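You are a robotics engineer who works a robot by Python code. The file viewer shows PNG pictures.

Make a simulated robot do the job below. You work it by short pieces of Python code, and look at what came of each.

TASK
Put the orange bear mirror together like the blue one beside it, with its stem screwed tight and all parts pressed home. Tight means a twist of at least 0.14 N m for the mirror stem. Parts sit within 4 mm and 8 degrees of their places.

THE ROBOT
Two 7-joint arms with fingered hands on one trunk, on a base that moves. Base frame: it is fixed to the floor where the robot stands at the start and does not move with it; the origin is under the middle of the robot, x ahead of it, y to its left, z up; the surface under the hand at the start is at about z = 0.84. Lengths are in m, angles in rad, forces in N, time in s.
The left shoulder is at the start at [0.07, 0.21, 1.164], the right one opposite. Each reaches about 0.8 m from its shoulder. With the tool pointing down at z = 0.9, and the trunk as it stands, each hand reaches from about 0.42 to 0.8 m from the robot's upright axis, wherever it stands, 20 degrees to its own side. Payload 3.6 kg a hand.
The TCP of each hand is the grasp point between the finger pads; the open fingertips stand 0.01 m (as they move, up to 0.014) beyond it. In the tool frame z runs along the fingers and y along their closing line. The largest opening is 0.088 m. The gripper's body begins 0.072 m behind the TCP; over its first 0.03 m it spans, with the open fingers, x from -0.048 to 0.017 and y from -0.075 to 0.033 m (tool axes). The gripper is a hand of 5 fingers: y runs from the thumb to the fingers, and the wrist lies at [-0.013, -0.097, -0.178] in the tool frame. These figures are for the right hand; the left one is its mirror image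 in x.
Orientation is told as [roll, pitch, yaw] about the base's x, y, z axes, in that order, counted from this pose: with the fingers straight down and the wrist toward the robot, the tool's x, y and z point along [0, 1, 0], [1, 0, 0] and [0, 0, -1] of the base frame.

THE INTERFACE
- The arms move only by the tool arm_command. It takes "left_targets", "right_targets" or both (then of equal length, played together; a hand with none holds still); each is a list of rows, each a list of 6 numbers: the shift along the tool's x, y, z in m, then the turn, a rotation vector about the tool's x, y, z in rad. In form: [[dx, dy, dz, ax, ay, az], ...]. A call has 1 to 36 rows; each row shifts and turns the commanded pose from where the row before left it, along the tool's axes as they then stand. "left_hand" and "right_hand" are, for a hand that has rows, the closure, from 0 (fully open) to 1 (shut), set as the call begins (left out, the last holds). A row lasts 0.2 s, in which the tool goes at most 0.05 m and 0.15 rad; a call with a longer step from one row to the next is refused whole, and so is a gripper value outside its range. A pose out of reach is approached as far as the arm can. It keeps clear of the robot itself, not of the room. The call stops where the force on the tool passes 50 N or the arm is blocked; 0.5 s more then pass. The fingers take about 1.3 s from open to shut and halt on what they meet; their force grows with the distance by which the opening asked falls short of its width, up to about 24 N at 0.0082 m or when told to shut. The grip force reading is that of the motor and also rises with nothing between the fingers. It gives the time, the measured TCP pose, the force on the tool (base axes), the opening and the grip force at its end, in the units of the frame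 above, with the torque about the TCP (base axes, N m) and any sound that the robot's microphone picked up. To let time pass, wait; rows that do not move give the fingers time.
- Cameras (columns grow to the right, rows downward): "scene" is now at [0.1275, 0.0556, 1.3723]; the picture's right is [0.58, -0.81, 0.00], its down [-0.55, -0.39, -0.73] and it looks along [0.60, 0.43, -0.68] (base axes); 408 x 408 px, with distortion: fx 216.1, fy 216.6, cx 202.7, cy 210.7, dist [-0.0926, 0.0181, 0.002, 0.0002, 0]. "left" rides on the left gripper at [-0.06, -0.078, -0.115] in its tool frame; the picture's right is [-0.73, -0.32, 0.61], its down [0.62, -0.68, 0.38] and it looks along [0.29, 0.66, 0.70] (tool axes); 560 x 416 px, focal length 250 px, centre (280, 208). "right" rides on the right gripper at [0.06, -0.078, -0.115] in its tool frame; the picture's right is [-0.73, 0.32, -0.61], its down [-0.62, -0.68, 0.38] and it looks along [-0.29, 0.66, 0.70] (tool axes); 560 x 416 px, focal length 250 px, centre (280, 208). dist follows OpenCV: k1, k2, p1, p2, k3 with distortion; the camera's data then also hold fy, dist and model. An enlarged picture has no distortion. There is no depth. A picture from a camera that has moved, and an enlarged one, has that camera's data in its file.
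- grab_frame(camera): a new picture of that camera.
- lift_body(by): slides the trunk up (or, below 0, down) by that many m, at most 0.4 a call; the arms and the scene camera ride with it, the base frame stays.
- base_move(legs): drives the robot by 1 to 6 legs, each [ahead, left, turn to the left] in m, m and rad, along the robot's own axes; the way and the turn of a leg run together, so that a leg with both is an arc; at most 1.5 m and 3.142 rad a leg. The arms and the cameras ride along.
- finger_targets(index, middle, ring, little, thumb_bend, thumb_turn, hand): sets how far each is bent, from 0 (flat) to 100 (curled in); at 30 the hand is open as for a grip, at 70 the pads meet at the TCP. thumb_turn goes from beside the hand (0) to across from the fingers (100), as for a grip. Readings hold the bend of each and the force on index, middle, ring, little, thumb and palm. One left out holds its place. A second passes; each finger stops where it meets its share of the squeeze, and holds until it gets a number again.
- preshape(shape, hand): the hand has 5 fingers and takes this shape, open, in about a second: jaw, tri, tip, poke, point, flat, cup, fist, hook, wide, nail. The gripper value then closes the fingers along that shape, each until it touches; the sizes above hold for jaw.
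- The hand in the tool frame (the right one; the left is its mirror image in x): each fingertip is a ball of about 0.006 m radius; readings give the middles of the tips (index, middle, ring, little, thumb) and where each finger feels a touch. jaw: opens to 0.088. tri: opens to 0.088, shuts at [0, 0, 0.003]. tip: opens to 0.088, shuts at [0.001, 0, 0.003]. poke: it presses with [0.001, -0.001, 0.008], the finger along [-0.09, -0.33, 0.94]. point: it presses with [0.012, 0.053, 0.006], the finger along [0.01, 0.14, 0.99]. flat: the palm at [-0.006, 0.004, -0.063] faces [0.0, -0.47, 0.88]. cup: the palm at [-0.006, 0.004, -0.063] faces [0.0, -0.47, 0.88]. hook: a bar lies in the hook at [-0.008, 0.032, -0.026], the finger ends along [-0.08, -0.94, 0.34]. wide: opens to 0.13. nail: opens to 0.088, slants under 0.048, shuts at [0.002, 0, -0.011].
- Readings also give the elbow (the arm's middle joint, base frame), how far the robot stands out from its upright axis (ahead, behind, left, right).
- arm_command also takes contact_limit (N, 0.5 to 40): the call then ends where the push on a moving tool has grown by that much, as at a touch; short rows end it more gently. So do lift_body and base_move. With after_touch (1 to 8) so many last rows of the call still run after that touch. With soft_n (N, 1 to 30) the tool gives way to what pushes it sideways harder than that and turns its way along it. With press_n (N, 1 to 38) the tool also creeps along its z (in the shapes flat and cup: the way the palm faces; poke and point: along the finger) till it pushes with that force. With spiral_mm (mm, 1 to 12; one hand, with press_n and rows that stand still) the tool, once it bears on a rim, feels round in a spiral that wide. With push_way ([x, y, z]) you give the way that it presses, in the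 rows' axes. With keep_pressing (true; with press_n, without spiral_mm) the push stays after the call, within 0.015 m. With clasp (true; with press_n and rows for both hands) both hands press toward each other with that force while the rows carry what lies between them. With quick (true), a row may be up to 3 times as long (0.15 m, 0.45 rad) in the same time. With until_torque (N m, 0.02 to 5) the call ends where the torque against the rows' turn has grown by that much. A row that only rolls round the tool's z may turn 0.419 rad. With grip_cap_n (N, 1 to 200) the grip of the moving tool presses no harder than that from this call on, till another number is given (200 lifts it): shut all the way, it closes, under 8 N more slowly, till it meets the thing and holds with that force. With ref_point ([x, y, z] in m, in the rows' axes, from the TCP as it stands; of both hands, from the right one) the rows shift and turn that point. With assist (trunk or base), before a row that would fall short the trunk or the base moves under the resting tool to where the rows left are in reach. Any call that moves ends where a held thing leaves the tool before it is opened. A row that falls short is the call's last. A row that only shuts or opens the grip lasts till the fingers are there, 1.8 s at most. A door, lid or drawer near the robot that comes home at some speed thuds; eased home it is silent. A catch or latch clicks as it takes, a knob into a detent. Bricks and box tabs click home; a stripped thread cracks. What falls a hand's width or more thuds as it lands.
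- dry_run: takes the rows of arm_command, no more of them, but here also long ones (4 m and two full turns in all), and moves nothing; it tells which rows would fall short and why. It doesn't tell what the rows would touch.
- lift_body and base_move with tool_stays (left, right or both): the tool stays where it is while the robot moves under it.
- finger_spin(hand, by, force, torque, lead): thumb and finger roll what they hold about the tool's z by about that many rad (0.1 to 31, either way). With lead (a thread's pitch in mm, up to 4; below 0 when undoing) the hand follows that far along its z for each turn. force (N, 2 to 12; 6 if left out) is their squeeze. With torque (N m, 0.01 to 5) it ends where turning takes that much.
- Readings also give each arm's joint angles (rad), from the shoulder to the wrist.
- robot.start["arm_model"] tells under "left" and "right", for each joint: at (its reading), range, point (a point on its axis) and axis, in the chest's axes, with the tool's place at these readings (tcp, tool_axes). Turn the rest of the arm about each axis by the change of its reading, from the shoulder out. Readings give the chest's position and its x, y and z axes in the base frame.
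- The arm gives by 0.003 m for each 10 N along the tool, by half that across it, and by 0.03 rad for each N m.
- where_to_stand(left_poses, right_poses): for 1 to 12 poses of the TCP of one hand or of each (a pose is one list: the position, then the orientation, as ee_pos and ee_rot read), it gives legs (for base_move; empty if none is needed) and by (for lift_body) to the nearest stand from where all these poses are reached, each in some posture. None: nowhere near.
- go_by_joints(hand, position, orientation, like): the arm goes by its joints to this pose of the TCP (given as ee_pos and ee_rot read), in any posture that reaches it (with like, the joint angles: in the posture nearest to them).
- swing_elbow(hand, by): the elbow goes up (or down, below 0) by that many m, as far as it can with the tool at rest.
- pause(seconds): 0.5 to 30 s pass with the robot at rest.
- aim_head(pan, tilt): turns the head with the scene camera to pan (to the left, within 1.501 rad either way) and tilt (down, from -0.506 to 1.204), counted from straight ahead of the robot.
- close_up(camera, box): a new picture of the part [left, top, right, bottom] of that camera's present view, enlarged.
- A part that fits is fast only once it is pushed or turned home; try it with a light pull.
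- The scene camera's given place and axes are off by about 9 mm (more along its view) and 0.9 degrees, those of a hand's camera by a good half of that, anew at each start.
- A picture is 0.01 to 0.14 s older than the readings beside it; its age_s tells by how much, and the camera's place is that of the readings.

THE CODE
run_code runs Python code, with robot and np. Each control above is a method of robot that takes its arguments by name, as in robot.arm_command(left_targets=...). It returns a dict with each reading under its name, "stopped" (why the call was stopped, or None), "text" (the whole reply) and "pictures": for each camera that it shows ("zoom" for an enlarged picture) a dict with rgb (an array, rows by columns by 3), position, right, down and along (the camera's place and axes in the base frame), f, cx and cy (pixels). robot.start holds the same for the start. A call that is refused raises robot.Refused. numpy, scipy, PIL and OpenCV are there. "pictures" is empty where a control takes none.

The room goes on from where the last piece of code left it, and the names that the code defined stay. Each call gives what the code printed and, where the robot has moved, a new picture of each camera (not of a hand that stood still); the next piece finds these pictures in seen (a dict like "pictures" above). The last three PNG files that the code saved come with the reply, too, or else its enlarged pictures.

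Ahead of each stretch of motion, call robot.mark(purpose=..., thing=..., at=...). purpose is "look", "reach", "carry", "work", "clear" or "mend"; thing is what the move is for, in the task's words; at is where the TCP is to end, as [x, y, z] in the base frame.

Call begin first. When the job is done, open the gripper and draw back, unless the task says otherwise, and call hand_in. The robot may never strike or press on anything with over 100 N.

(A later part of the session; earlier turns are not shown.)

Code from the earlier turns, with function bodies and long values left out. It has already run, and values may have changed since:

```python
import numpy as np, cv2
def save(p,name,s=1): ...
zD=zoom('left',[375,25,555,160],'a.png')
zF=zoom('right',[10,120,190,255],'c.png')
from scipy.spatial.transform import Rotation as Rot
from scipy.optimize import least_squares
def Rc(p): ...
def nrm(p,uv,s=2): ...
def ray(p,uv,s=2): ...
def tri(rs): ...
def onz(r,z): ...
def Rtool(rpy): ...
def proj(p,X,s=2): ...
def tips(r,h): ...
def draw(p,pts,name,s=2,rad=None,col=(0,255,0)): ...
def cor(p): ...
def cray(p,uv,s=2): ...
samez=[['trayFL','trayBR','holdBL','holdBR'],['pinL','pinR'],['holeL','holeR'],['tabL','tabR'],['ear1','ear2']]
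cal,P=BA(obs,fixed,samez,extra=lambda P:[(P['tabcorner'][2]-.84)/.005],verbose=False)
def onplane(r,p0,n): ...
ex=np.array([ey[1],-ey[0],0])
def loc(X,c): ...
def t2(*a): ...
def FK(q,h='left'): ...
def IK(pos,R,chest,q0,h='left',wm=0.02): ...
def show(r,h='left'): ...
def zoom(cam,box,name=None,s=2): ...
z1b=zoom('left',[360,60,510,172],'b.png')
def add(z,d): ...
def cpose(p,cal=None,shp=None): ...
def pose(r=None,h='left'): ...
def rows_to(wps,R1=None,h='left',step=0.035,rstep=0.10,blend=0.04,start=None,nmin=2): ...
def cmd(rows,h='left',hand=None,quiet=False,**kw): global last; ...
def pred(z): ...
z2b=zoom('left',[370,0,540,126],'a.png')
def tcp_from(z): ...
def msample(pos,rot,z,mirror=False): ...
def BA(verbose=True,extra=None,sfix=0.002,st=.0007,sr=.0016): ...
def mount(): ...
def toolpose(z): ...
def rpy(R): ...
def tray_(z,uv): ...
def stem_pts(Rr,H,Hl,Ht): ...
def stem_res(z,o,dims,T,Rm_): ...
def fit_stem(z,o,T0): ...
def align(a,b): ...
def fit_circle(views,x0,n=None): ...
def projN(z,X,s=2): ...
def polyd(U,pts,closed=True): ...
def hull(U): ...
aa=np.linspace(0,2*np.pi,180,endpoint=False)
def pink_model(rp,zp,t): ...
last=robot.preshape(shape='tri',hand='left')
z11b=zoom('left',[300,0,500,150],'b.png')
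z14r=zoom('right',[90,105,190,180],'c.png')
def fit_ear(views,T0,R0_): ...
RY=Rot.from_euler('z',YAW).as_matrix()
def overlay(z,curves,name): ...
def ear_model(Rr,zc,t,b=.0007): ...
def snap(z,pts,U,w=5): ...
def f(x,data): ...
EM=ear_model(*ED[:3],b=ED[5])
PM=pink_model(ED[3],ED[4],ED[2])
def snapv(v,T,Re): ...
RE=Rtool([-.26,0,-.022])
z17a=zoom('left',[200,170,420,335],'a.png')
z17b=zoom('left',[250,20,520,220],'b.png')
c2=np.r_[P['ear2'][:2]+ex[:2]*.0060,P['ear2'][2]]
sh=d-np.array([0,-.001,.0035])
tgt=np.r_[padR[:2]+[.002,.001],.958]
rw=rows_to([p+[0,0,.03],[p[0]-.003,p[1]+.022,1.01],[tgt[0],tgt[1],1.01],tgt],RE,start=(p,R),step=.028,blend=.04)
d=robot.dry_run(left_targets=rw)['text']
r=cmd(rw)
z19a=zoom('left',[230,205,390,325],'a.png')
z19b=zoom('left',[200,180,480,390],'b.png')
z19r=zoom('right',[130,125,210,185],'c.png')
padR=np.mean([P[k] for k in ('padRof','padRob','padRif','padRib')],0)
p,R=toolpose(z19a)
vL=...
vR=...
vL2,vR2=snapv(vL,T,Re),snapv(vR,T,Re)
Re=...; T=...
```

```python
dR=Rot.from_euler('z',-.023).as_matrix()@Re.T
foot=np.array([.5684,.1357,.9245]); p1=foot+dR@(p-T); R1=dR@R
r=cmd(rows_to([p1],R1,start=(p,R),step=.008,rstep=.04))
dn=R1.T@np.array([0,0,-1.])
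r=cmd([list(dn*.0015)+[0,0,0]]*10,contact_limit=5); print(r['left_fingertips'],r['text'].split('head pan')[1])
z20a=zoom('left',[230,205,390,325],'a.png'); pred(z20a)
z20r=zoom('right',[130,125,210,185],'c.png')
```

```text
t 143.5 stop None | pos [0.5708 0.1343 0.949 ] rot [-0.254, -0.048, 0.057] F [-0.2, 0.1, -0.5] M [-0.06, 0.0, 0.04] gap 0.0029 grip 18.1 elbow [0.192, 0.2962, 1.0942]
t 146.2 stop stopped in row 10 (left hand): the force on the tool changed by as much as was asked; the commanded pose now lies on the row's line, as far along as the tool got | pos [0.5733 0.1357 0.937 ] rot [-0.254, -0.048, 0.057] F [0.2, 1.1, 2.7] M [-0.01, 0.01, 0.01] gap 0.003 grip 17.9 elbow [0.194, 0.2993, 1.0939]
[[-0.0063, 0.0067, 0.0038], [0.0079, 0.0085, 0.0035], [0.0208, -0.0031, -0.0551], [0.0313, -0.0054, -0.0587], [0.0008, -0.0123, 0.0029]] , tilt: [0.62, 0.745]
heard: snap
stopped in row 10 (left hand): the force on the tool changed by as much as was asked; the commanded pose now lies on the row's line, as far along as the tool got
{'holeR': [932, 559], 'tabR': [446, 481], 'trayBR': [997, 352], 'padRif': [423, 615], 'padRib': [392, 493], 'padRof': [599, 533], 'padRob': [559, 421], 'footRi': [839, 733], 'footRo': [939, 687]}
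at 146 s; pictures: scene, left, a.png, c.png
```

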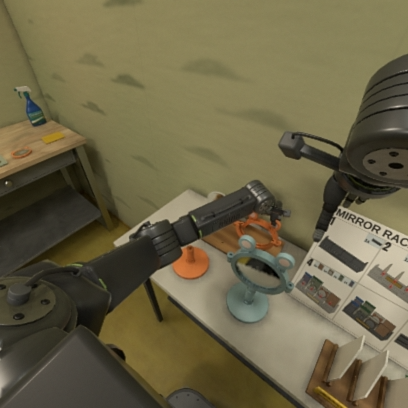

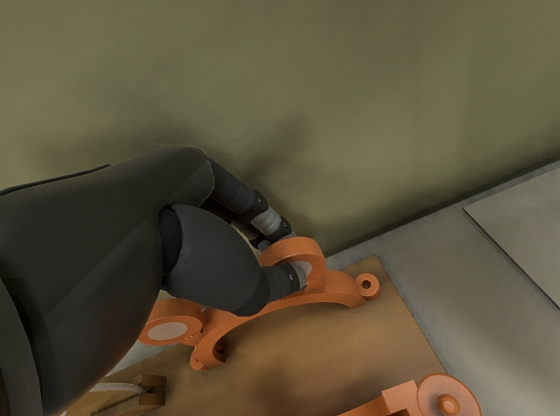

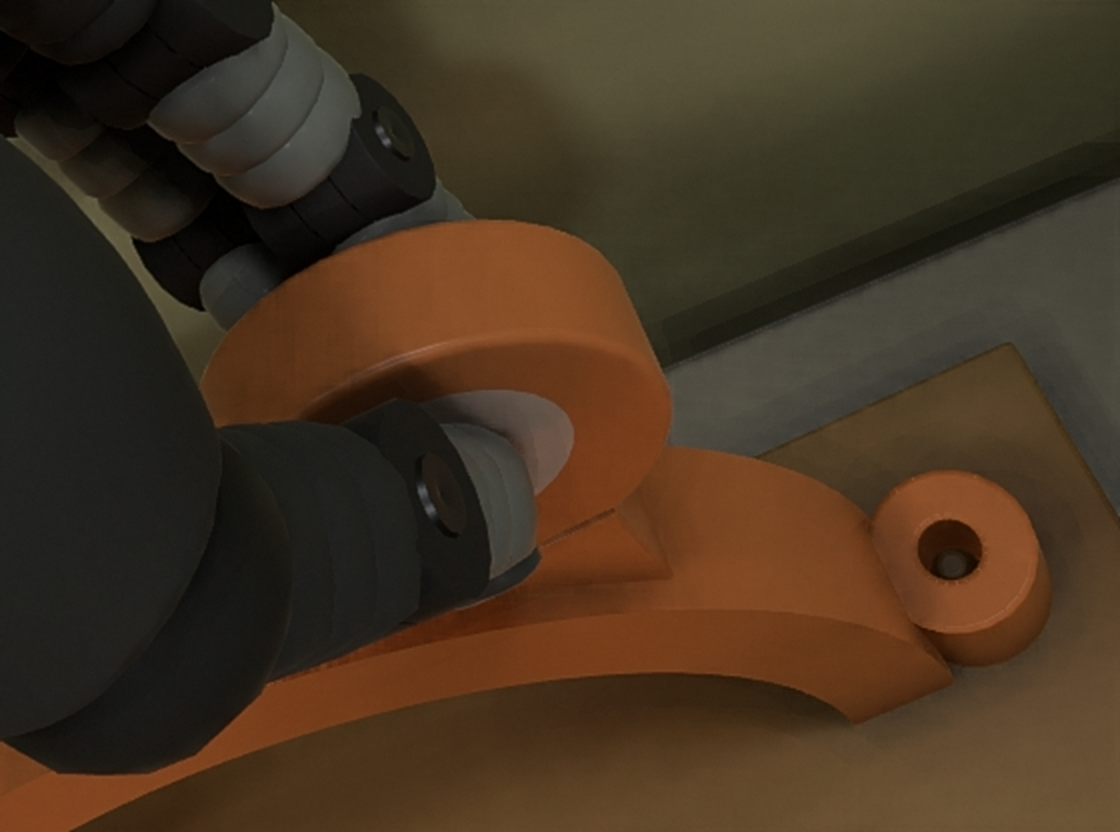

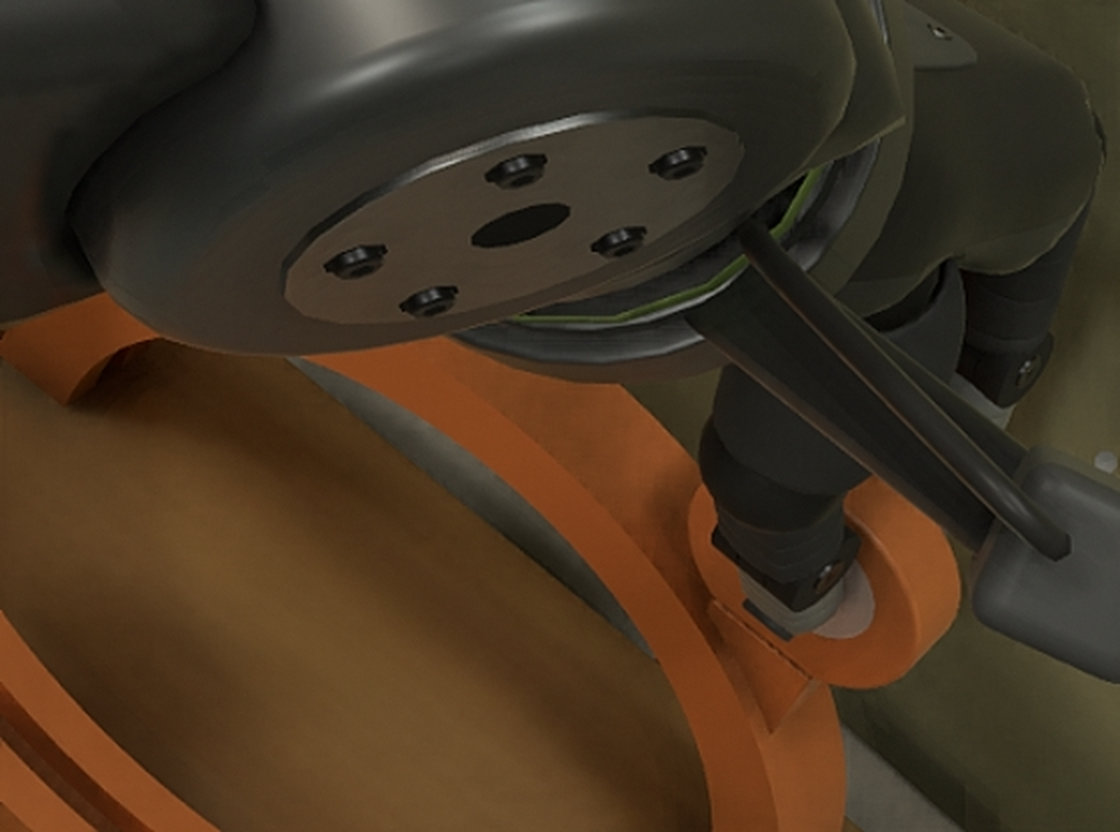

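```python
p,R=toolpose(z20a); p=(p+np.array(last['left_ee_pos']))/2; print(p,rpy(R))
robot.mark(purpose='clear',thing='ear',at=[0.570,0.145,1.0])
r=cmd([[0]*6],hand=0.66,quiet=True); print(r['left_finger_gap'],r['left_ft_force'])
cl=(P['pinL']+P['pinR'])/2; dl=P['pinL']-P['pinR']; yl=np.arctan2(-dl[0],dl[1]); print(cl,yl,np.linalg.norm(dl))
RL=Rtool([0,0,yl])
robot.mark(purpose='reach',thing='lower frame half',at=[float(cl[0]),float(cl[1]),0.877])
rw=rows_to([[p[0]-.003,p[1]+.005,1.0],[cl[0],cl[1],1.0],[cl[0],cl[1],.935]],RL,start=(p,R),step=.025,blend=.035)
d=robot.dry_run(left_targets=rw)['text']; print(len(rw),d)
assert d.startswith('every')
r=cmd(rw,hand=0.58); print(r['left_fingertips'])
z21a=zoom('left',[200,100,520,340],'a.png'); pred(z21a)
z21b=zoom('left',[260,40,500,220],'b.png'); pred(z21b)
z21s=zoom('scene',[190,180,310,300],'c.png')
```

```text
[0.5722 0.1347 0.9369] [-0.2573 -0.0472  0.0558]
0.0295 [0.0, 0.9, 0.0]
[0.4948 0.175  0.946 ] -0.01903401910824772 0.15124564529848403
11 every row is in reach
left fingertips at the last pose, as now bent (base frame): [[0.515, 0.169, 0.931], [0.515, 0.183, 0.931], [0.489, 0.198, 0.981], [0.488, 0.208, 0.988], [0.472, 0.177, 0.931]]
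t 150.7 stop None | pos [0.4942 0.1766 0.9341] rot [0.003, -0.003, -0.011] F [-0.2, -0.4, -0.3] M [0.01, 0.03, 0.03] gap 0.0355 grip 0.2 elbow [0.1561, 0.356, 1.087]
[[-0.0069, 0.0243, 0.0027], [0.0067, 0.0239, 0.0023], [0.0207, -0.0056, -0.0458], [0.031, -0.0067, -0.0521], [0.0, -0.0254, 0.0037]]
{'holdBR': [118, 692], 'ear2': [239, 1046], 'pinR': [697, 176], 'holeL': [174, 551], 'holeR': [588, 214], 'tabL': [94, 416], 'tabR': [357, 175], 'trayBR': [611, 142], 'footLo': [222, 573], 'footLi': [250, 551], 'padLof': [104, 466], 'padLob': [96, 432], 'holdTR': [50, 679], 'lowLif': [73, 765], 'lowLib': [59, 671], 'padLif': [152, 424], 'padLib': [141, 392], 'padRif': [363, 238], 'padRib': [344, 207], 'padRof': [423, 184], 'padRob': [402, 156], 'footRi': [567, 302], 'footRo': [605, 271]}
{'pinR': [650, 512], 'holeR': [505, 562], 'tabR': [196, 511], 'trayBR': [536, 467], 'footLo': [16, 1041], 'footLi': [54, 1012], 'padRif': [205, 595], 'padRib': [180, 553], 'padRof': [285, 523], 'padRob': [257, 485], 'footRi': [476, 680], 'footRo': [527, 639]}
at 151 s; pictures: scene, left, a.png, b.png, c.png
```

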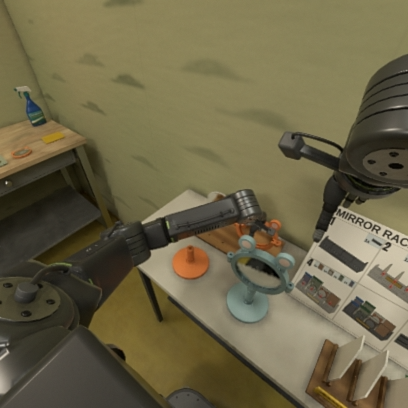

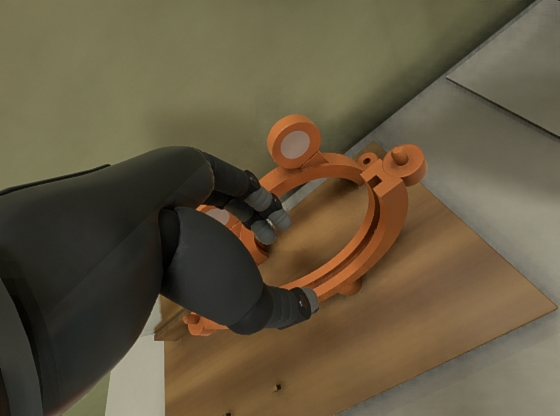

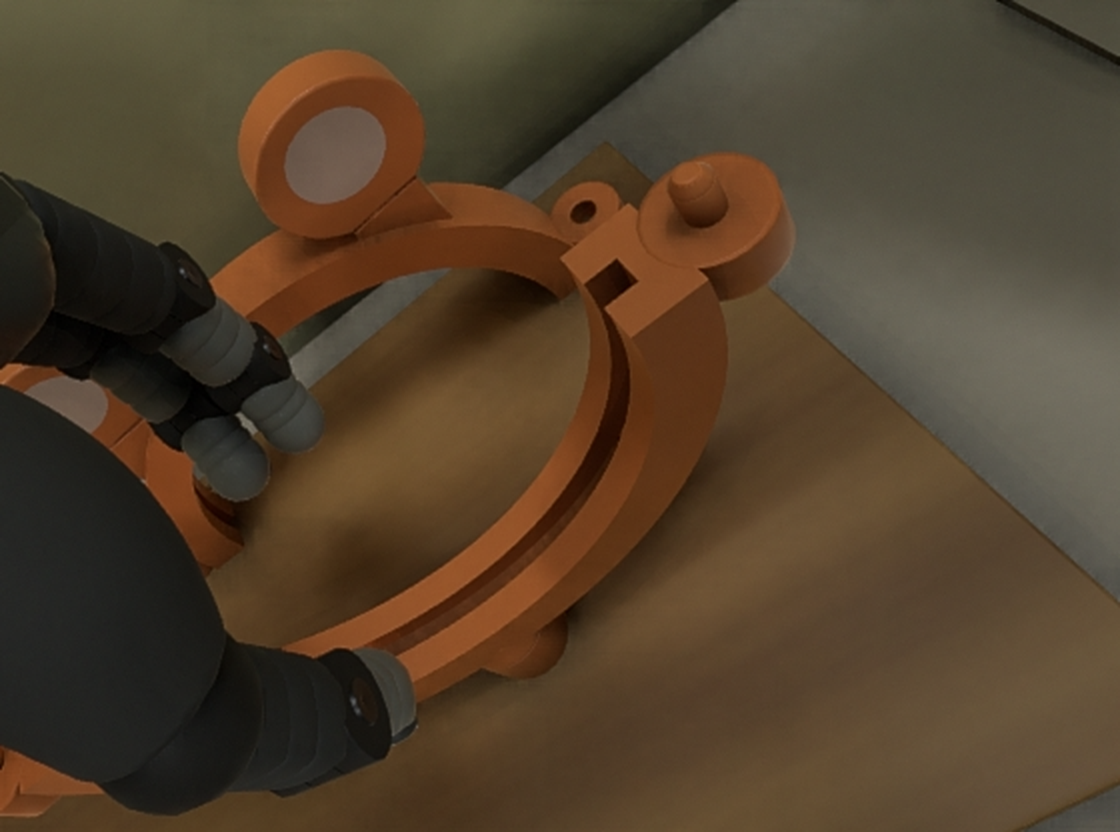

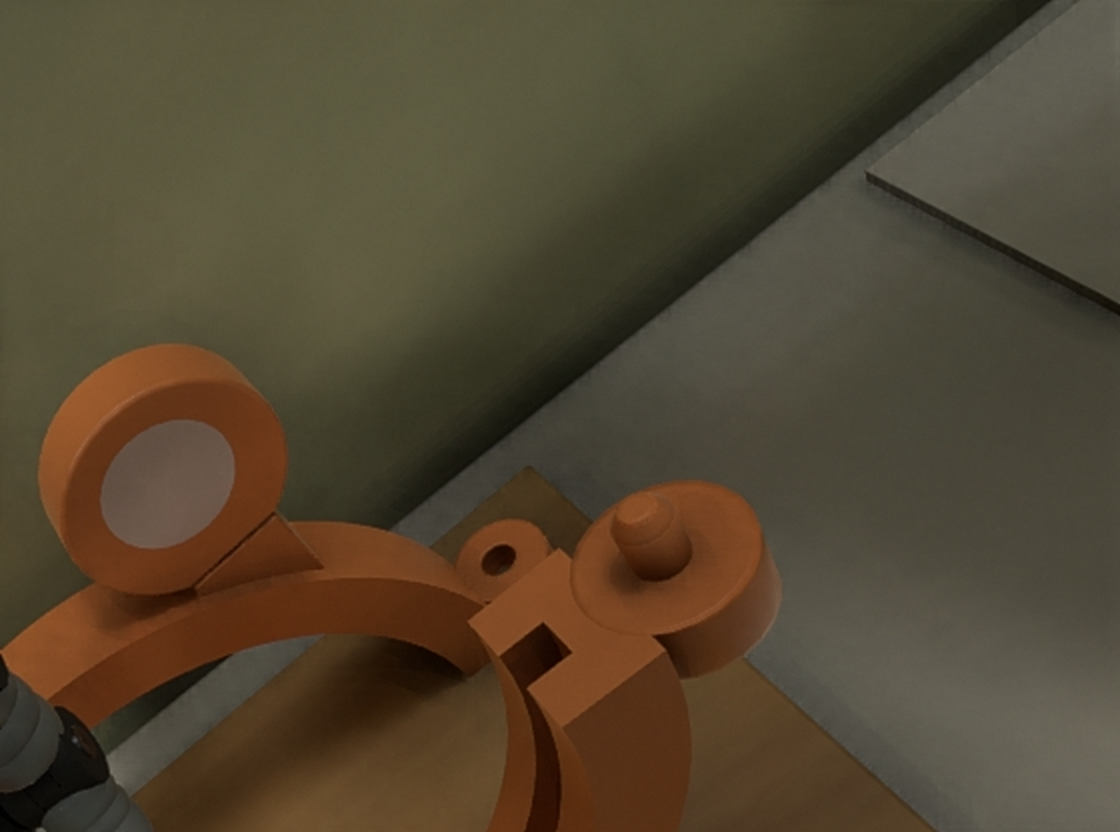

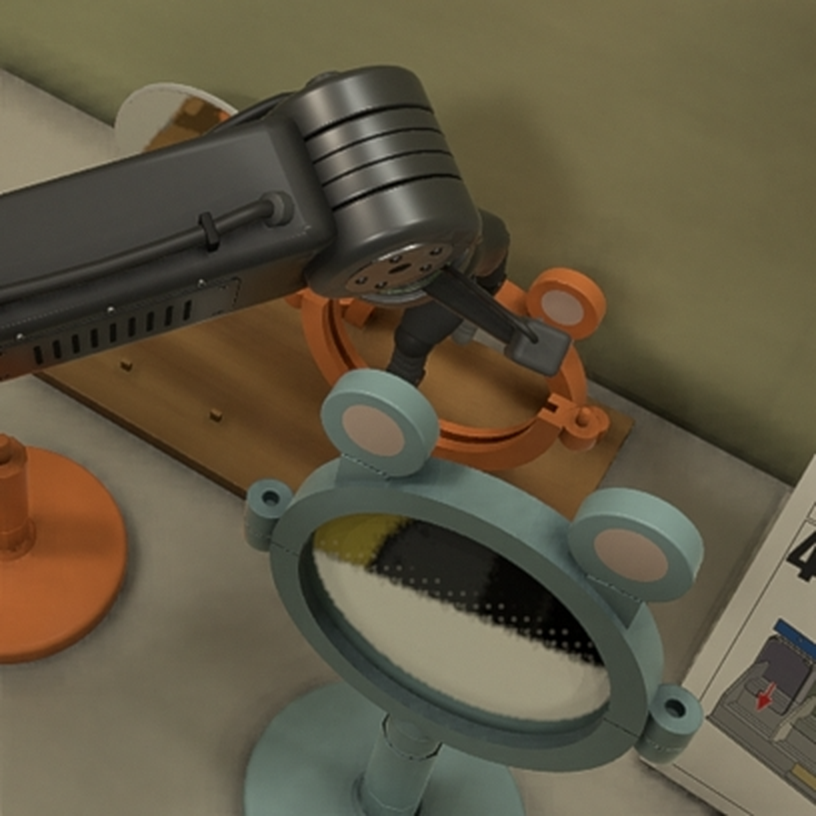

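```python
add(z21b,{'pinR':(637,517),'holeR':(498,560),'trayBR':(529,466),'padRof':(277,515),'padRif':(197,593),'footRi':(468,677),'lowRif':(563,728),'lowRib':(469,622),'lowRof':(666,648),'lowRob':(560,549)})
add(z21a,{'footLi':(244,549)})
add(zD,{'lowRif':(922,208),'lowRib':(833,183),'lowRof':(990,160),'lowRob':(895,131)}); add(zF,{'lowRif':(791,656),'lowRib':(852,597),'lowRof':(843,693)}); add(z1b,{'lowRif':(679,192),'lowRib':(622,163),'lowRof':(729,152),'lowRob':(670,124)})
add(z11b,{'lowLof':(396,607),'lowLob':(296,535)}); add(z2b,{'lowLof':(763,389)}); add(z14r,{'lowLof':(207,458),'lowLob':(300,403)})
samez[6]+=['lowRif','lowRib','lowRof','lowRob','lowLof','lowLob']
BA(verbose=['pinL','pinR']+samez[6])
cl=(P['pinL']+P['pinR'])/2
BLUE=np.array([[.315,.173,1.015],[.315,.140,1.082],[.315,.097,1.075]])
def arm_pts(r):
    q=np.array(r['left_joint angles']); A=np.array(r['chest axes']).T; return FK(q)[2]@A.T+np.array(r['chest position'])
def segd(a,b,X): t=np.clip((X-a)@(b-a)/((b-a)@(b-a)),0,1); return np.linalg.norm(X-a-t*(b-a))
A=arm_pts(last); print(A[3:]); 
el=A[4]+[0,0,-.02]; wr=A[5]+[0,0,-.058]; print([round(segd(el,wr,b),3) for b in BLUE])
p,R=toolpose(z21a); print(p,rpy(R))
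```

```text
res trayFL ('left', 2) [0.8714 0.2123]
  res holdBR ('scene', 0) [-1.2739  0.446 ]
  res trayBR ('left', 0) [-1.2415 -0.3822]
  res padRof ('left', 31) [-0.1011  0.795 ]
  res footRi ('right', 0) [-0.3267  1.2374]
left [-0.002   0.0004  0.0083  0.0019 -0.0019 -0.001 ] [0.0004 0.0004 0.0011 0.0016 0.0015 0.0016]
('scene', 6) (('left', 31), array([ 1. ,  0.1, -0.3, -1.4,  0.9, -0.4]))
pinL [0.496  0.2506 0.9464] [0.0009 0.0005 0.0009]
pinR [0.4932 0.0995 0.9463] [0.0009 0.0005 0.001 ]
lowLif [0.487  0.233  0.9374] [0.0009 0.0005 0.0009]
lowLib [0.5048 0.2327 0.9374] [0.0009 0.0005 0.0009]
lowRif [0.4849 0.1172 0.9374] [0.0009 0.0005 0.001 ]
lowRib [0.5025 0.1169 0.9374] [0.0009 0.0005 0.001 ]
lowRof [0.4848 0.1053 0.9372] [0.0009 0.0005 0.001 ]
lowRob [0.5026 0.1051 0.9373] [0.0009 0.0005 0.001 ]
lowLof [0.4872 0.2448 0.9373] [0.0009 0.0005 0.001 ]
lowLob [0.5053 0.2445 0.9372] [0.0009 0.0005 0.001 ]
[[0.156  0.3554 1.0855]
 [0.2439 0.3129 1.0825]
 [0.3948 0.1886 1.1131]
 [0.4281 0.1882 1.0694]]
[np.float64(0.076), np.float64(0.092), np.float64(0.123)]
[0.4931 0.1763 0.9341] [ 0.0033 -0.0014 -0.0131]
at 151 s; pictures: none, as the robot has not moved
```

```python
g3=np.r_[cl[:2]+ex[:2]*.001,.8768]
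r=cmd(rows_to([g3],RL,start=(p,R),step=.012),contact_limit=5); print(r['left_fingertips'])
z22a=zoom('left',[200,170,420,335],'a.png'); pred(z22a)
z22b=zoom('left',[260,10,480,175],'b.png'); pred(z22b)
```

```text
t 153.7 stop None | pos [0.497  0.1747 0.8781] rot [-0.001, -0.002, -0.022] F [0.2, -0.8, 0.0] M [0.02, -0.01, -0.02] gap 0.0355 grip 0.0 elbow [0.148, 0.3432, 1.0677]
[[-0.0069, 0.0243, 0.0027], [0.0067, 0.0239, 0.0023], [0.0207, -0.0056, -0.0458], [0.031, -0.0067, -0.0521], [0.0, -0.0254, 0.0037]]
{'holeL': [14, 390], 'footLo': [97, 426], 'footLi': [141, 387]}
{'pinR': [402, 192], 'holeR': [390, 575], 'trayBR': [444, 469], 'padRof': [51, 478], 'padRob': [24, 440], 'footRi': [359, 739], 'footRo': [423, 681], 'lowRif': [305, 591], 'lowRib': [195, 473], 'lowRof': [466, 442], 'lowRob': [328, 338]}
at 154 s; pictures: scene, left, a.png, b.png
```

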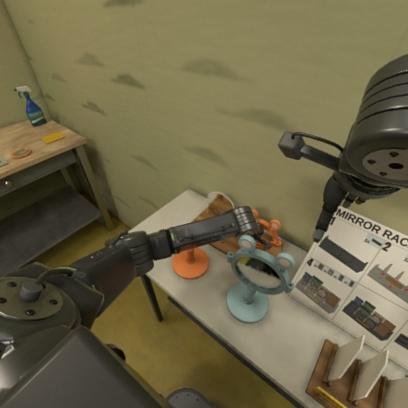

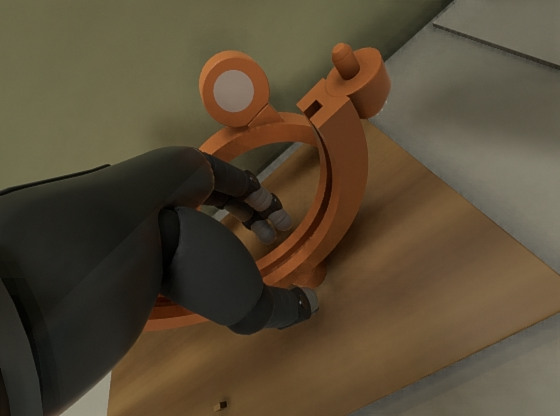

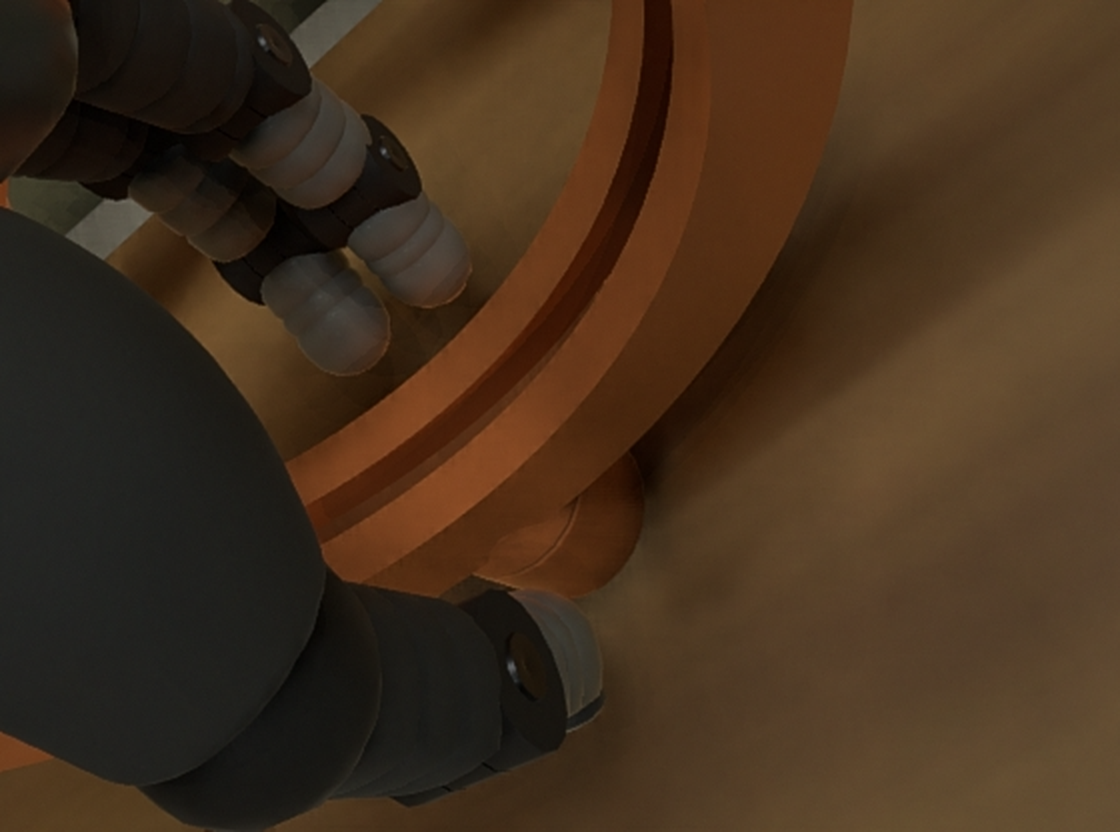

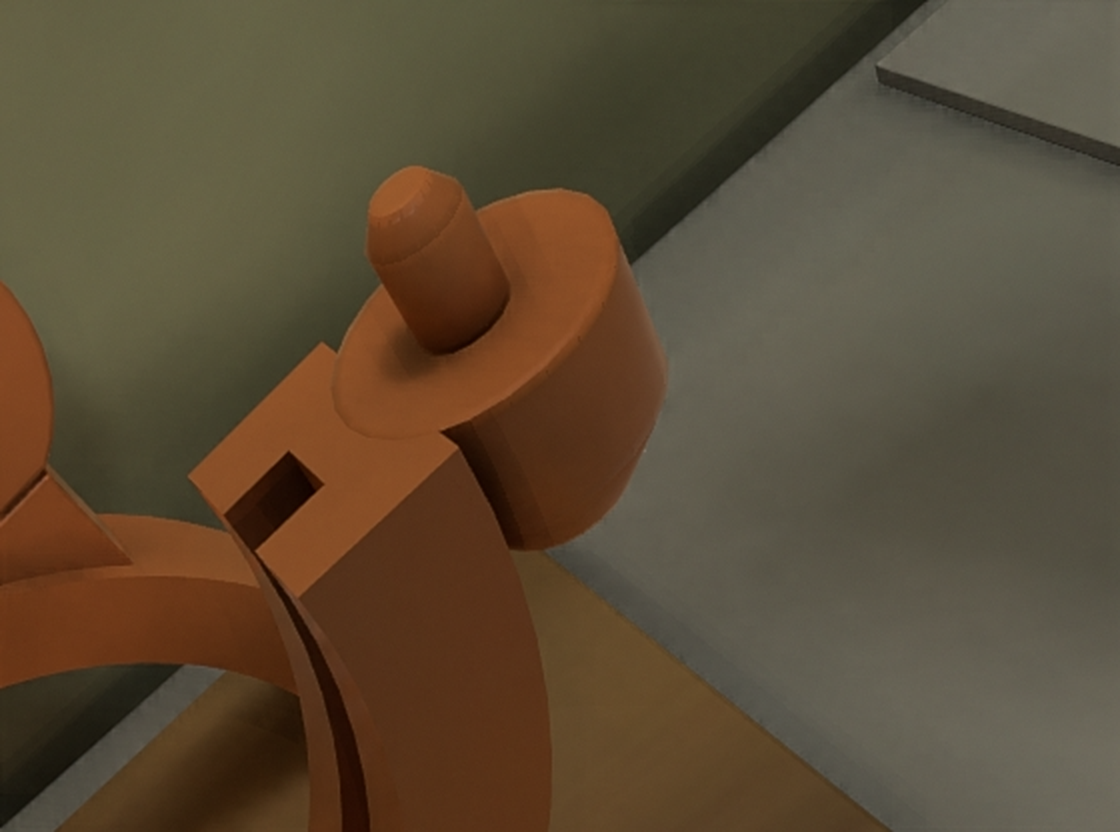

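```python
add(z22b,{'pinR':(402,190),'lowRif':(299,597),'lowRib':(189,477),'lowRof':(459,446),'lowRob':(322,343)})
BA(verbose=['pinL','pinR'])
cor8=['lowLif','lowLib','lowLof','lowLob','lowRif','lowRib','lowRof','lowRob']
cl=np.mean([P[k] for k in cor8],0); dl=np.mean([P[k] for k in cor8[:4]],0)-np.mean([P[k] for k in cor8[4:]],0); yl=np.arctan2(-dl[0],dl[1]); Rl=Rot.from_euler('z',yl).as_matrix()
ztray=P['trayFL'][2]; Tl=np.r_[cl[:2],ztray]; print(Tl,yl)
for k in cor8+['pinL','pinR']: print(k,Rl.T@(P[k]-Tl))
HS=cl[2]-ztray
p,R=toolpose(z22a); print(p,rpy(R),'bar centre in tool',R.T@(Tl+[0,0,HS-.0638]-p))
# groove
for uv in [(257,553),(223,514),(325,485),(290,451)]: print('groove',Rl.T@(onz(cray(z22b,uv),cl[2])-Tl))
th=np.linspace(np.pi,2*np.pi,120)
def arc(x,r,zc,th=th): return np.c_[np.full(len(th),x),r*np.cos(th),zc+r*np.sin(th)]
def ring(r,z,c=(0,0)): return np.c_[c[0]+r*np.cos(aa),c[1]+r*np.sin(aa),np.full(180,z)]
sock=[(632,455),(644,500),(635,550),(605,588),(580,597)]
s=least_squares(lambda x:polyd(projN(z22a,Tl+ring(x[0],0)@Rl.T),sock),[.0105],x_scale=.001); print('socket r',s.x,s.fun); RSK=s.x[0]
LC={'if':arc(-.0089,.0579,HS),'ib':arc(.0089,.0579,HS),'of':arc(-.0089,.0697,HS),'sock':ring(RSK,0)}
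overlay(z22a,[projN(z22a,Tl+v@Rl.T) for v in LC.values()],'a.png')
```

```text
res trayFL ('left', 2) [0.8706 0.2085]
  res holdBR ('scene', 0) [-1.27    0.4482]
  res trayBR ('left', 0) [-1.2431 -0.382 ]
  res footRi ('right', 0) [-0.3282  1.23  ]
left [-0.002   0.0004  0.0082  0.0018 -0.002  -0.0009] [0.0004 0.0004 0.0011 0.0016 0.0015 0.0016]
('scene', 6) (('left', 32), array([ 0.2, -0.3,  0.3,  0.1,  0.1, -0. ]))
pinL [0.4959 0.2506 0.9465] [0.0008 0.0005 0.0009]
pinR [0.4931 0.0995 0.9465] [0.0009 0.0004 0.0009]
[0.4947 0.175  0.8502] -0.01878633385253456
lowLif [-0.0089  0.0579  0.0874]
lowLib [0.0088 0.0579 0.0873]
lowLof [-0.0089  0.0697  0.0873]
lowLob [0.0091 0.0697 0.0872]
lowRif [-0.0089 -0.0579  0.0874]
lowRib [ 0.0087 -0.0578  0.0874]
lowRof [-0.0088 -0.0698  0.0873]
lowRob [ 0.0089 -0.0696  0.0873]
pinL [-0.0003  0.0756  0.0963]
pinR [-0.0002 -0.0756  0.0963]
[0.4963 0.1746 0.8769] [ 0.0016  0.0002 -0.0212] bar centre in tool [ 0.0004 -0.0016  0.0032]
groove [-0.0028 -0.0577  0.0873]
groove [ 0.0028 -0.0578  0.0873]
groove [-0.0026 -0.0633  0.0873]
groove [ 0.0026 -0.0634  0.0873]
socket r [0.0108] [ 1.3064 -0.9502 -0.0388  1.0896 -1.3735]
at 154 s; pictures: a.png
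```

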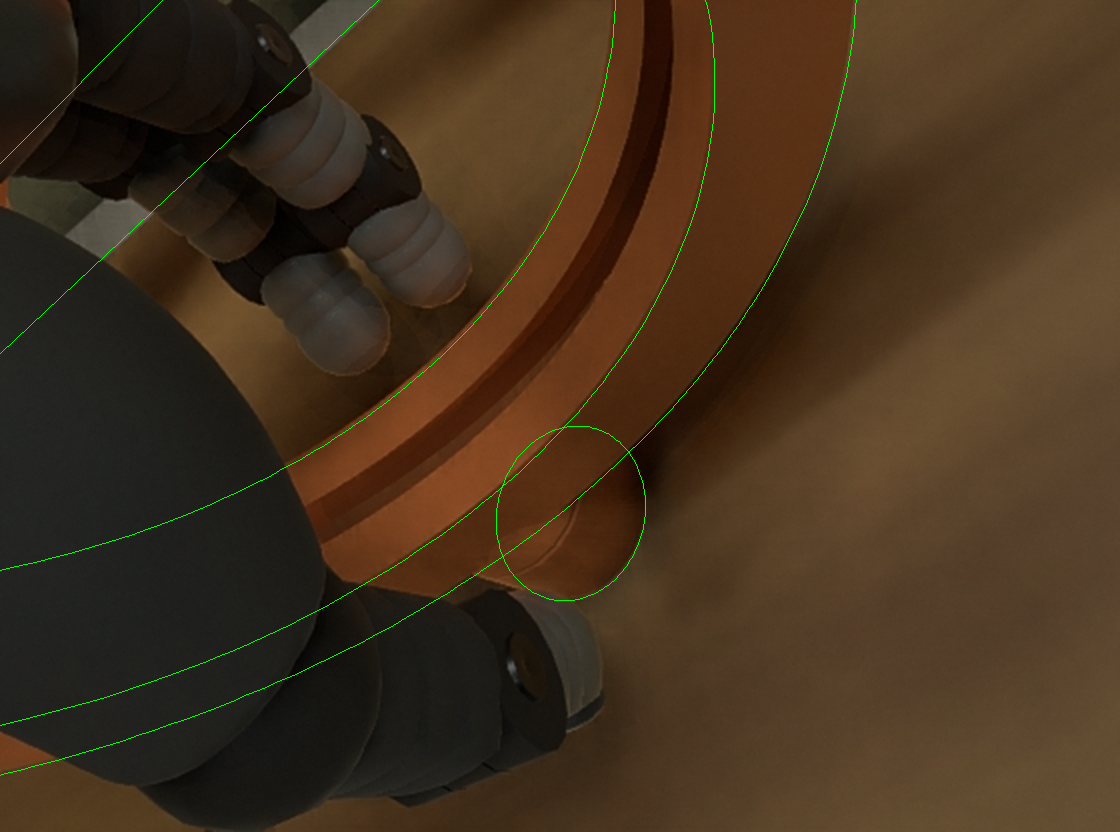

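```python
r=cmd([[0]*6],hand=1.0,grip_cap_n=20); print(r['left_fingertips'],r['left_touch'],r['left_finger forces'],r.get('left_mean force'))
z23a=zoom('left',[220,20,480,330],'a.png')
```

```text
t 155.3 stop None | pos [0.497  0.1749 0.878 ] rot [-0.001, -0.002, -0.022] F [0.6, 0.1, 0.4] M [0.01, -0.01, -0.02] gap 0.0141 grip 20.4 elbow [0.148, 0.3432, 1.0677]
[[-0.0071, 0.0113, 0.0032], [0.0085, 0.0112, 0.0032], [0.0208, -0.0058, -0.0477], [0.0307, -0.007, -0.0534], [-0.0006, -0.0139, 0.0023]] [[-0.0073, 0.0084, 0.0029], [0.0081, 0.0081, 0.0032], None, None, [-0.0003, -0.0094, 0.0023]] [7.3, 8.1, 0.0, 0.0, 14.9, 0.1] [0.01, 0.16, -0.02]
at 155 s; pictures: scene, left, a.png
```

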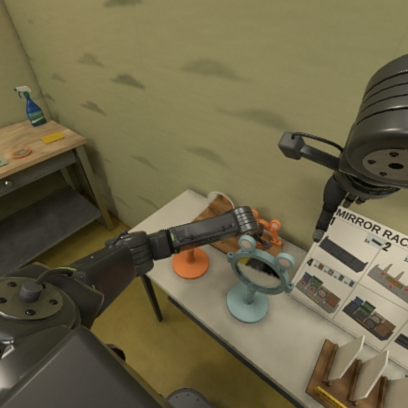

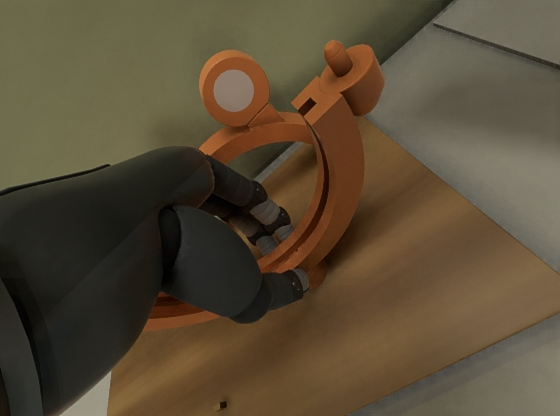

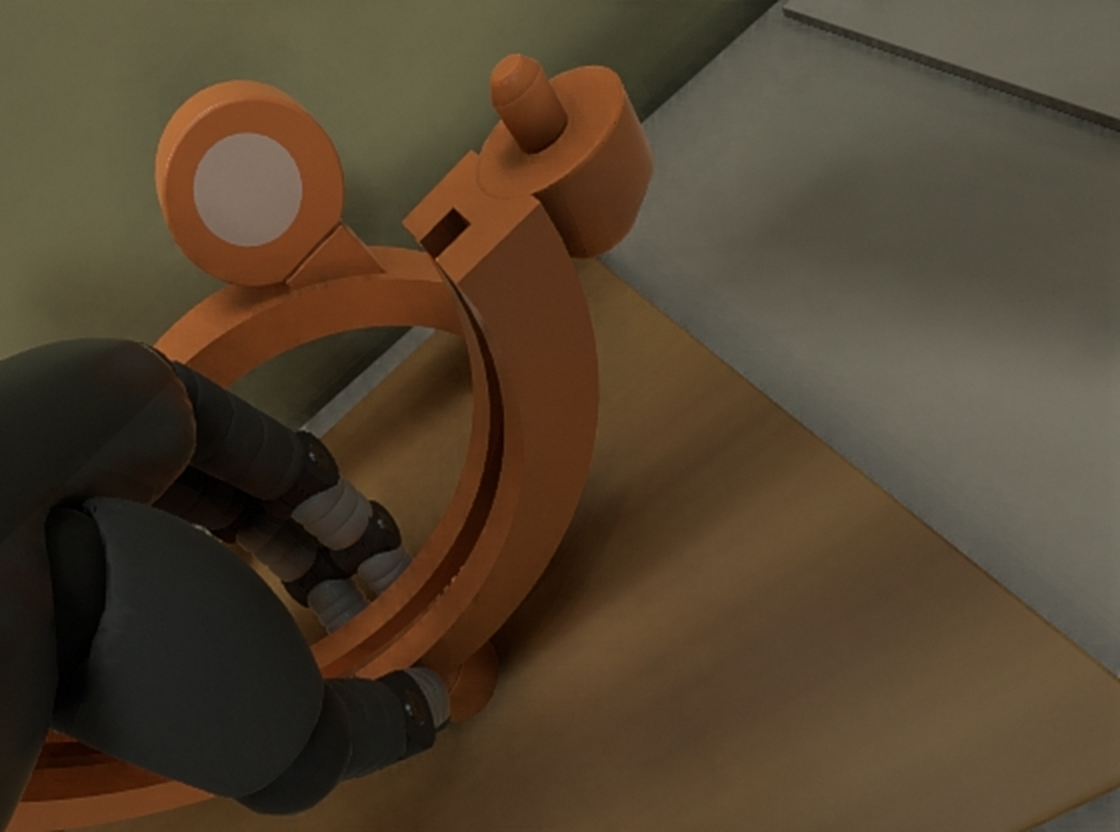

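```python
robot.mark(purpose='carry',thing='lower frame half',at=[0.330,0.315,0.947])
rw=rows_to([[p[0],p[1],.985],[.465,.30,1.0],[.330,.315,1.0],[.330,.315,.98]],RL,start=(p,R),step=.024,blend=.05)
d=robot.dry_run(left_targets=rw)['text']; print(len(rw),d)
assert d.startswith('every')
r=cmd(rw); print(r['left_fingertips'],r['left_touch'])
z24a=zoom('left',[230,190,410,325],'a.png'); pred(z24a)
z24b=zoom('left',[240,10,500,205],'b.png'); pred(z24b)
z24s=zoom('scene',[150,195,240,285],'c.png')
```

```text
21 every row is in reach
left fingertips at the last pose, as now bent (base frame): [[0.341, 0.308, 0.977], [0.341, 0.323, 0.977], [0.325, 0.337, 1.028], [0.324, 0.346, 1.034], [0.316, 0.316, 0.978]]
t 160.1 stop None | pos [0.3292 0.3162 0.9806] rot [-0.004, 0.0, -0.021] F [-1.3, 0.6, -0.8] M [-0.01, 0.02, 0.01] gap 0.0112 grip 20.0 elbow [0.0049, 0.5069, 1.2052]
[[-0.0071, 0.0113, 0.0032], [0.0095, 0.0105, 0.003], [0.0208, -0.0039, -0.0544], [0.031, -0.0055, -0.0596], [-0.0006, -0.0139, 0.0023]] [[-0.007, 0.0074, 0.0034], [0.01, 0.0072, 0.0028], None, None, [0.0, -0.0101, 0.0025]]
{'stem_tip': [4, 175], 'trayFL': [176, 491], 'holdBL': [113, 41], 'ear1': [414, 108], 'stud': [823, 623]}
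{'trayFL': [81, 1108], 'holdBL': [37, 797], 'holdBR': [233, 617], 'ear1': [246, 843], 'ear2': [412, 703], 'pinL': [240, 385], 'holeL': [288, 479], 'holeR': [668, 118], 'tabL': [264, 270], 'tabR': [500, 26], 'trayBR': [680, 87], 'footLo': [330, 499], 'footLi': [356, 475], 'padLof': [266, 323], 'padLob': [252, 310], 'holdTR': [187, 573], 'lowLif': [330, 369], 'lowLib': [301, 342], 'padLif': [312, 278], 'padLib': [295, 267], 'padRif': [500, 88], 'padRib': [479, 78], 'padRof': [552, 35], 'padRob': [530, 28], 'footRi': [647, 205], 'footRo': [680, 173], 'lowLof': [293, 407], 'lowLob': [265, 378]}
at 160 s; pictures: scene, left, a.png, b.png, c.png
```

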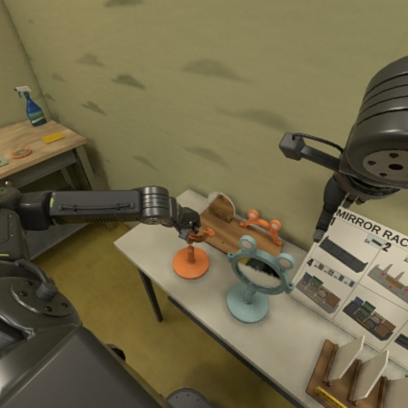

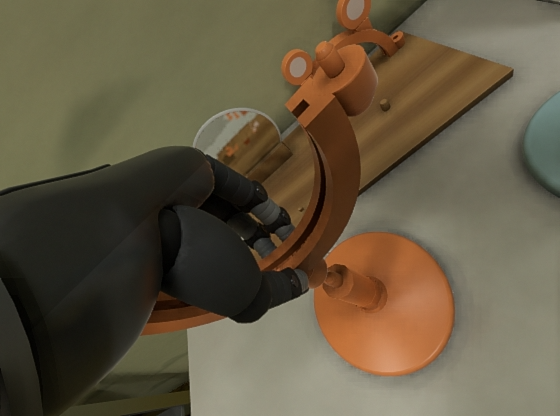

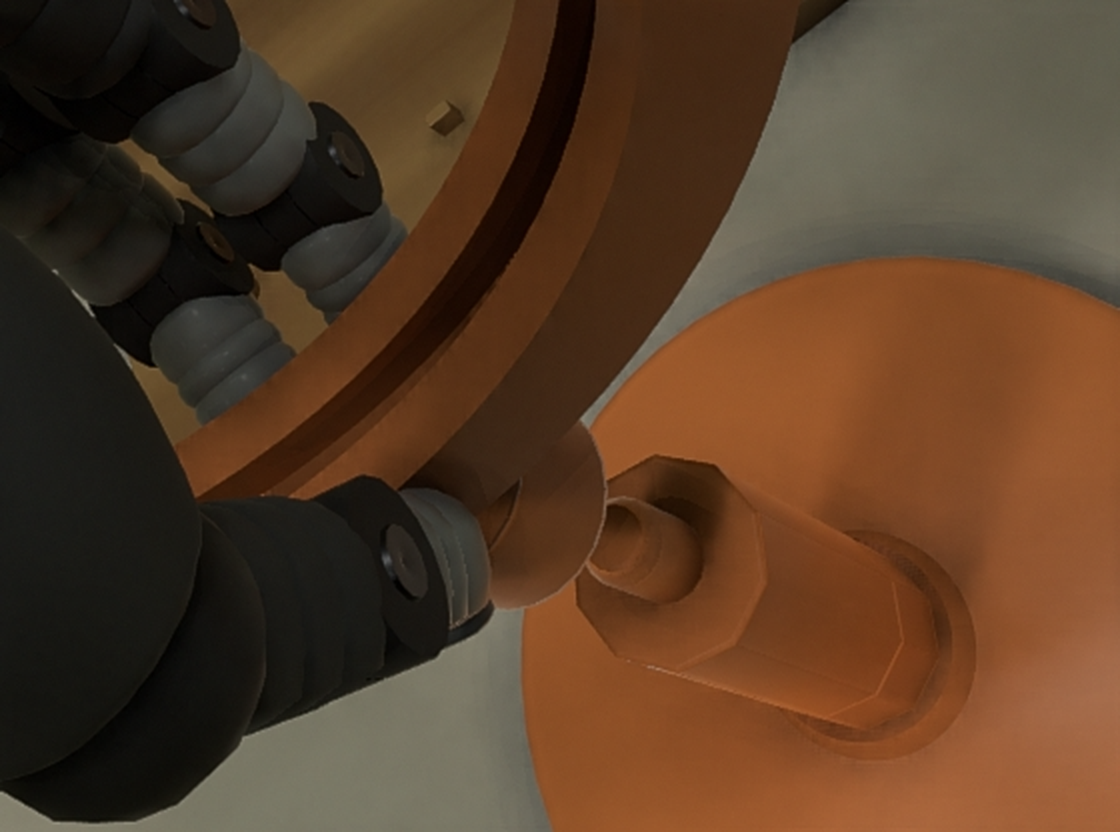

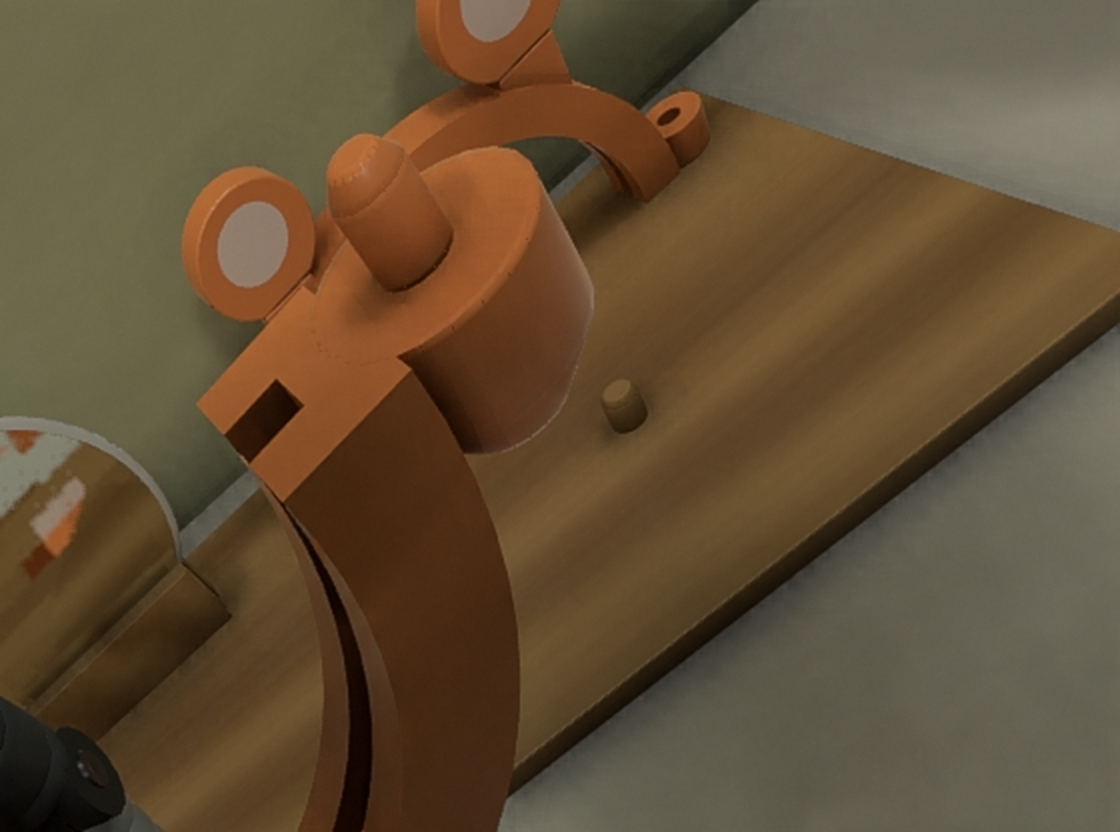

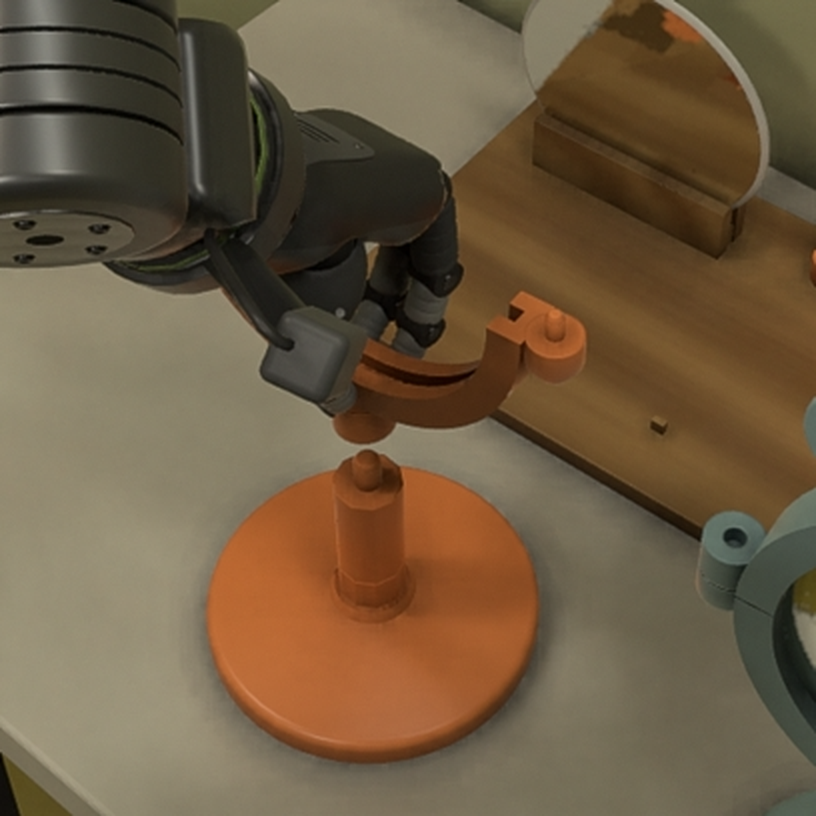

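```python
z24c=zoom('left',[400,20,560,140],'a.png'); pred(z24c)
add(z24b,{'holdBR':(232,615),'holeR':(669,116),'footRi':(646,203),'footRo':(680,171),'holdTR':(185,569)})
LP={'pinR':[0,-.0756,.0963],'pinL':[0,.0756,.0963]}
for sd,sy in (('L',1),('R',-1)):
    for io,rr in (('i',.0579),('o',.0697)):
        for fb,x in (('f',-.0089),('b',.0089)): LP[sd+io+fb]=[x,sy*rr,.0873]
    LP[sd+'g_if']=[-.0027,sy*.0578,.0873]; LP[sd+'g_ib']=[.0027,sy*.0578,.0873]; LP[sd+'g_of']=[-.0027,sy*.0634,.0873]; LP[sd+'g_ob']=[.0027,sy*.0634,.0873]
def fit_obj(pts,curves,PTS,CUR,T0,R0_,prior=.1,name=''):
    def f(x):
        Rm_=Rot.from_rotvec(x[3:]).as_matrix()@R0_; r=[]
        for z,d in pts:
            U=projN(z,x[:3]+np.array([PTS[k] for k in d])@Rm_.T); r+=list((U-np.array(list(d.values()))).ravel())
        for z,d in curves:
            for k,uv in d.items():
                C=CUR[k]; r+=list(polyd(projN(z,x[:3]+C@Rm_.T),uv,closed=np.linalg.norm(C[0]-C[-1])<.005))
        return np.r_[r,x[3:]/prior]
    s=least_squares(f,list(T0)+[0,0,0],x_scale=[.001]*3+[.02]*3,loss='soft_l1',f_scale=3)
    Rm_=Rot.from_rotvec(s.x[3:]).as_matrix()@R0_
    print(name,'T',s.x[:3],'rpy',Rot.from_matrix(Rm_).as_euler('xyz'),'rms',np.std(s.fun).round(2),'sd',np.sqrt(np.diag(np.linalg.inv(s.jac.T@s.jac)))*2); return s.x[:3],Rm_
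```

```text
{'trayFR': [796, 337]}
at 160 s; pictures: a.png
```

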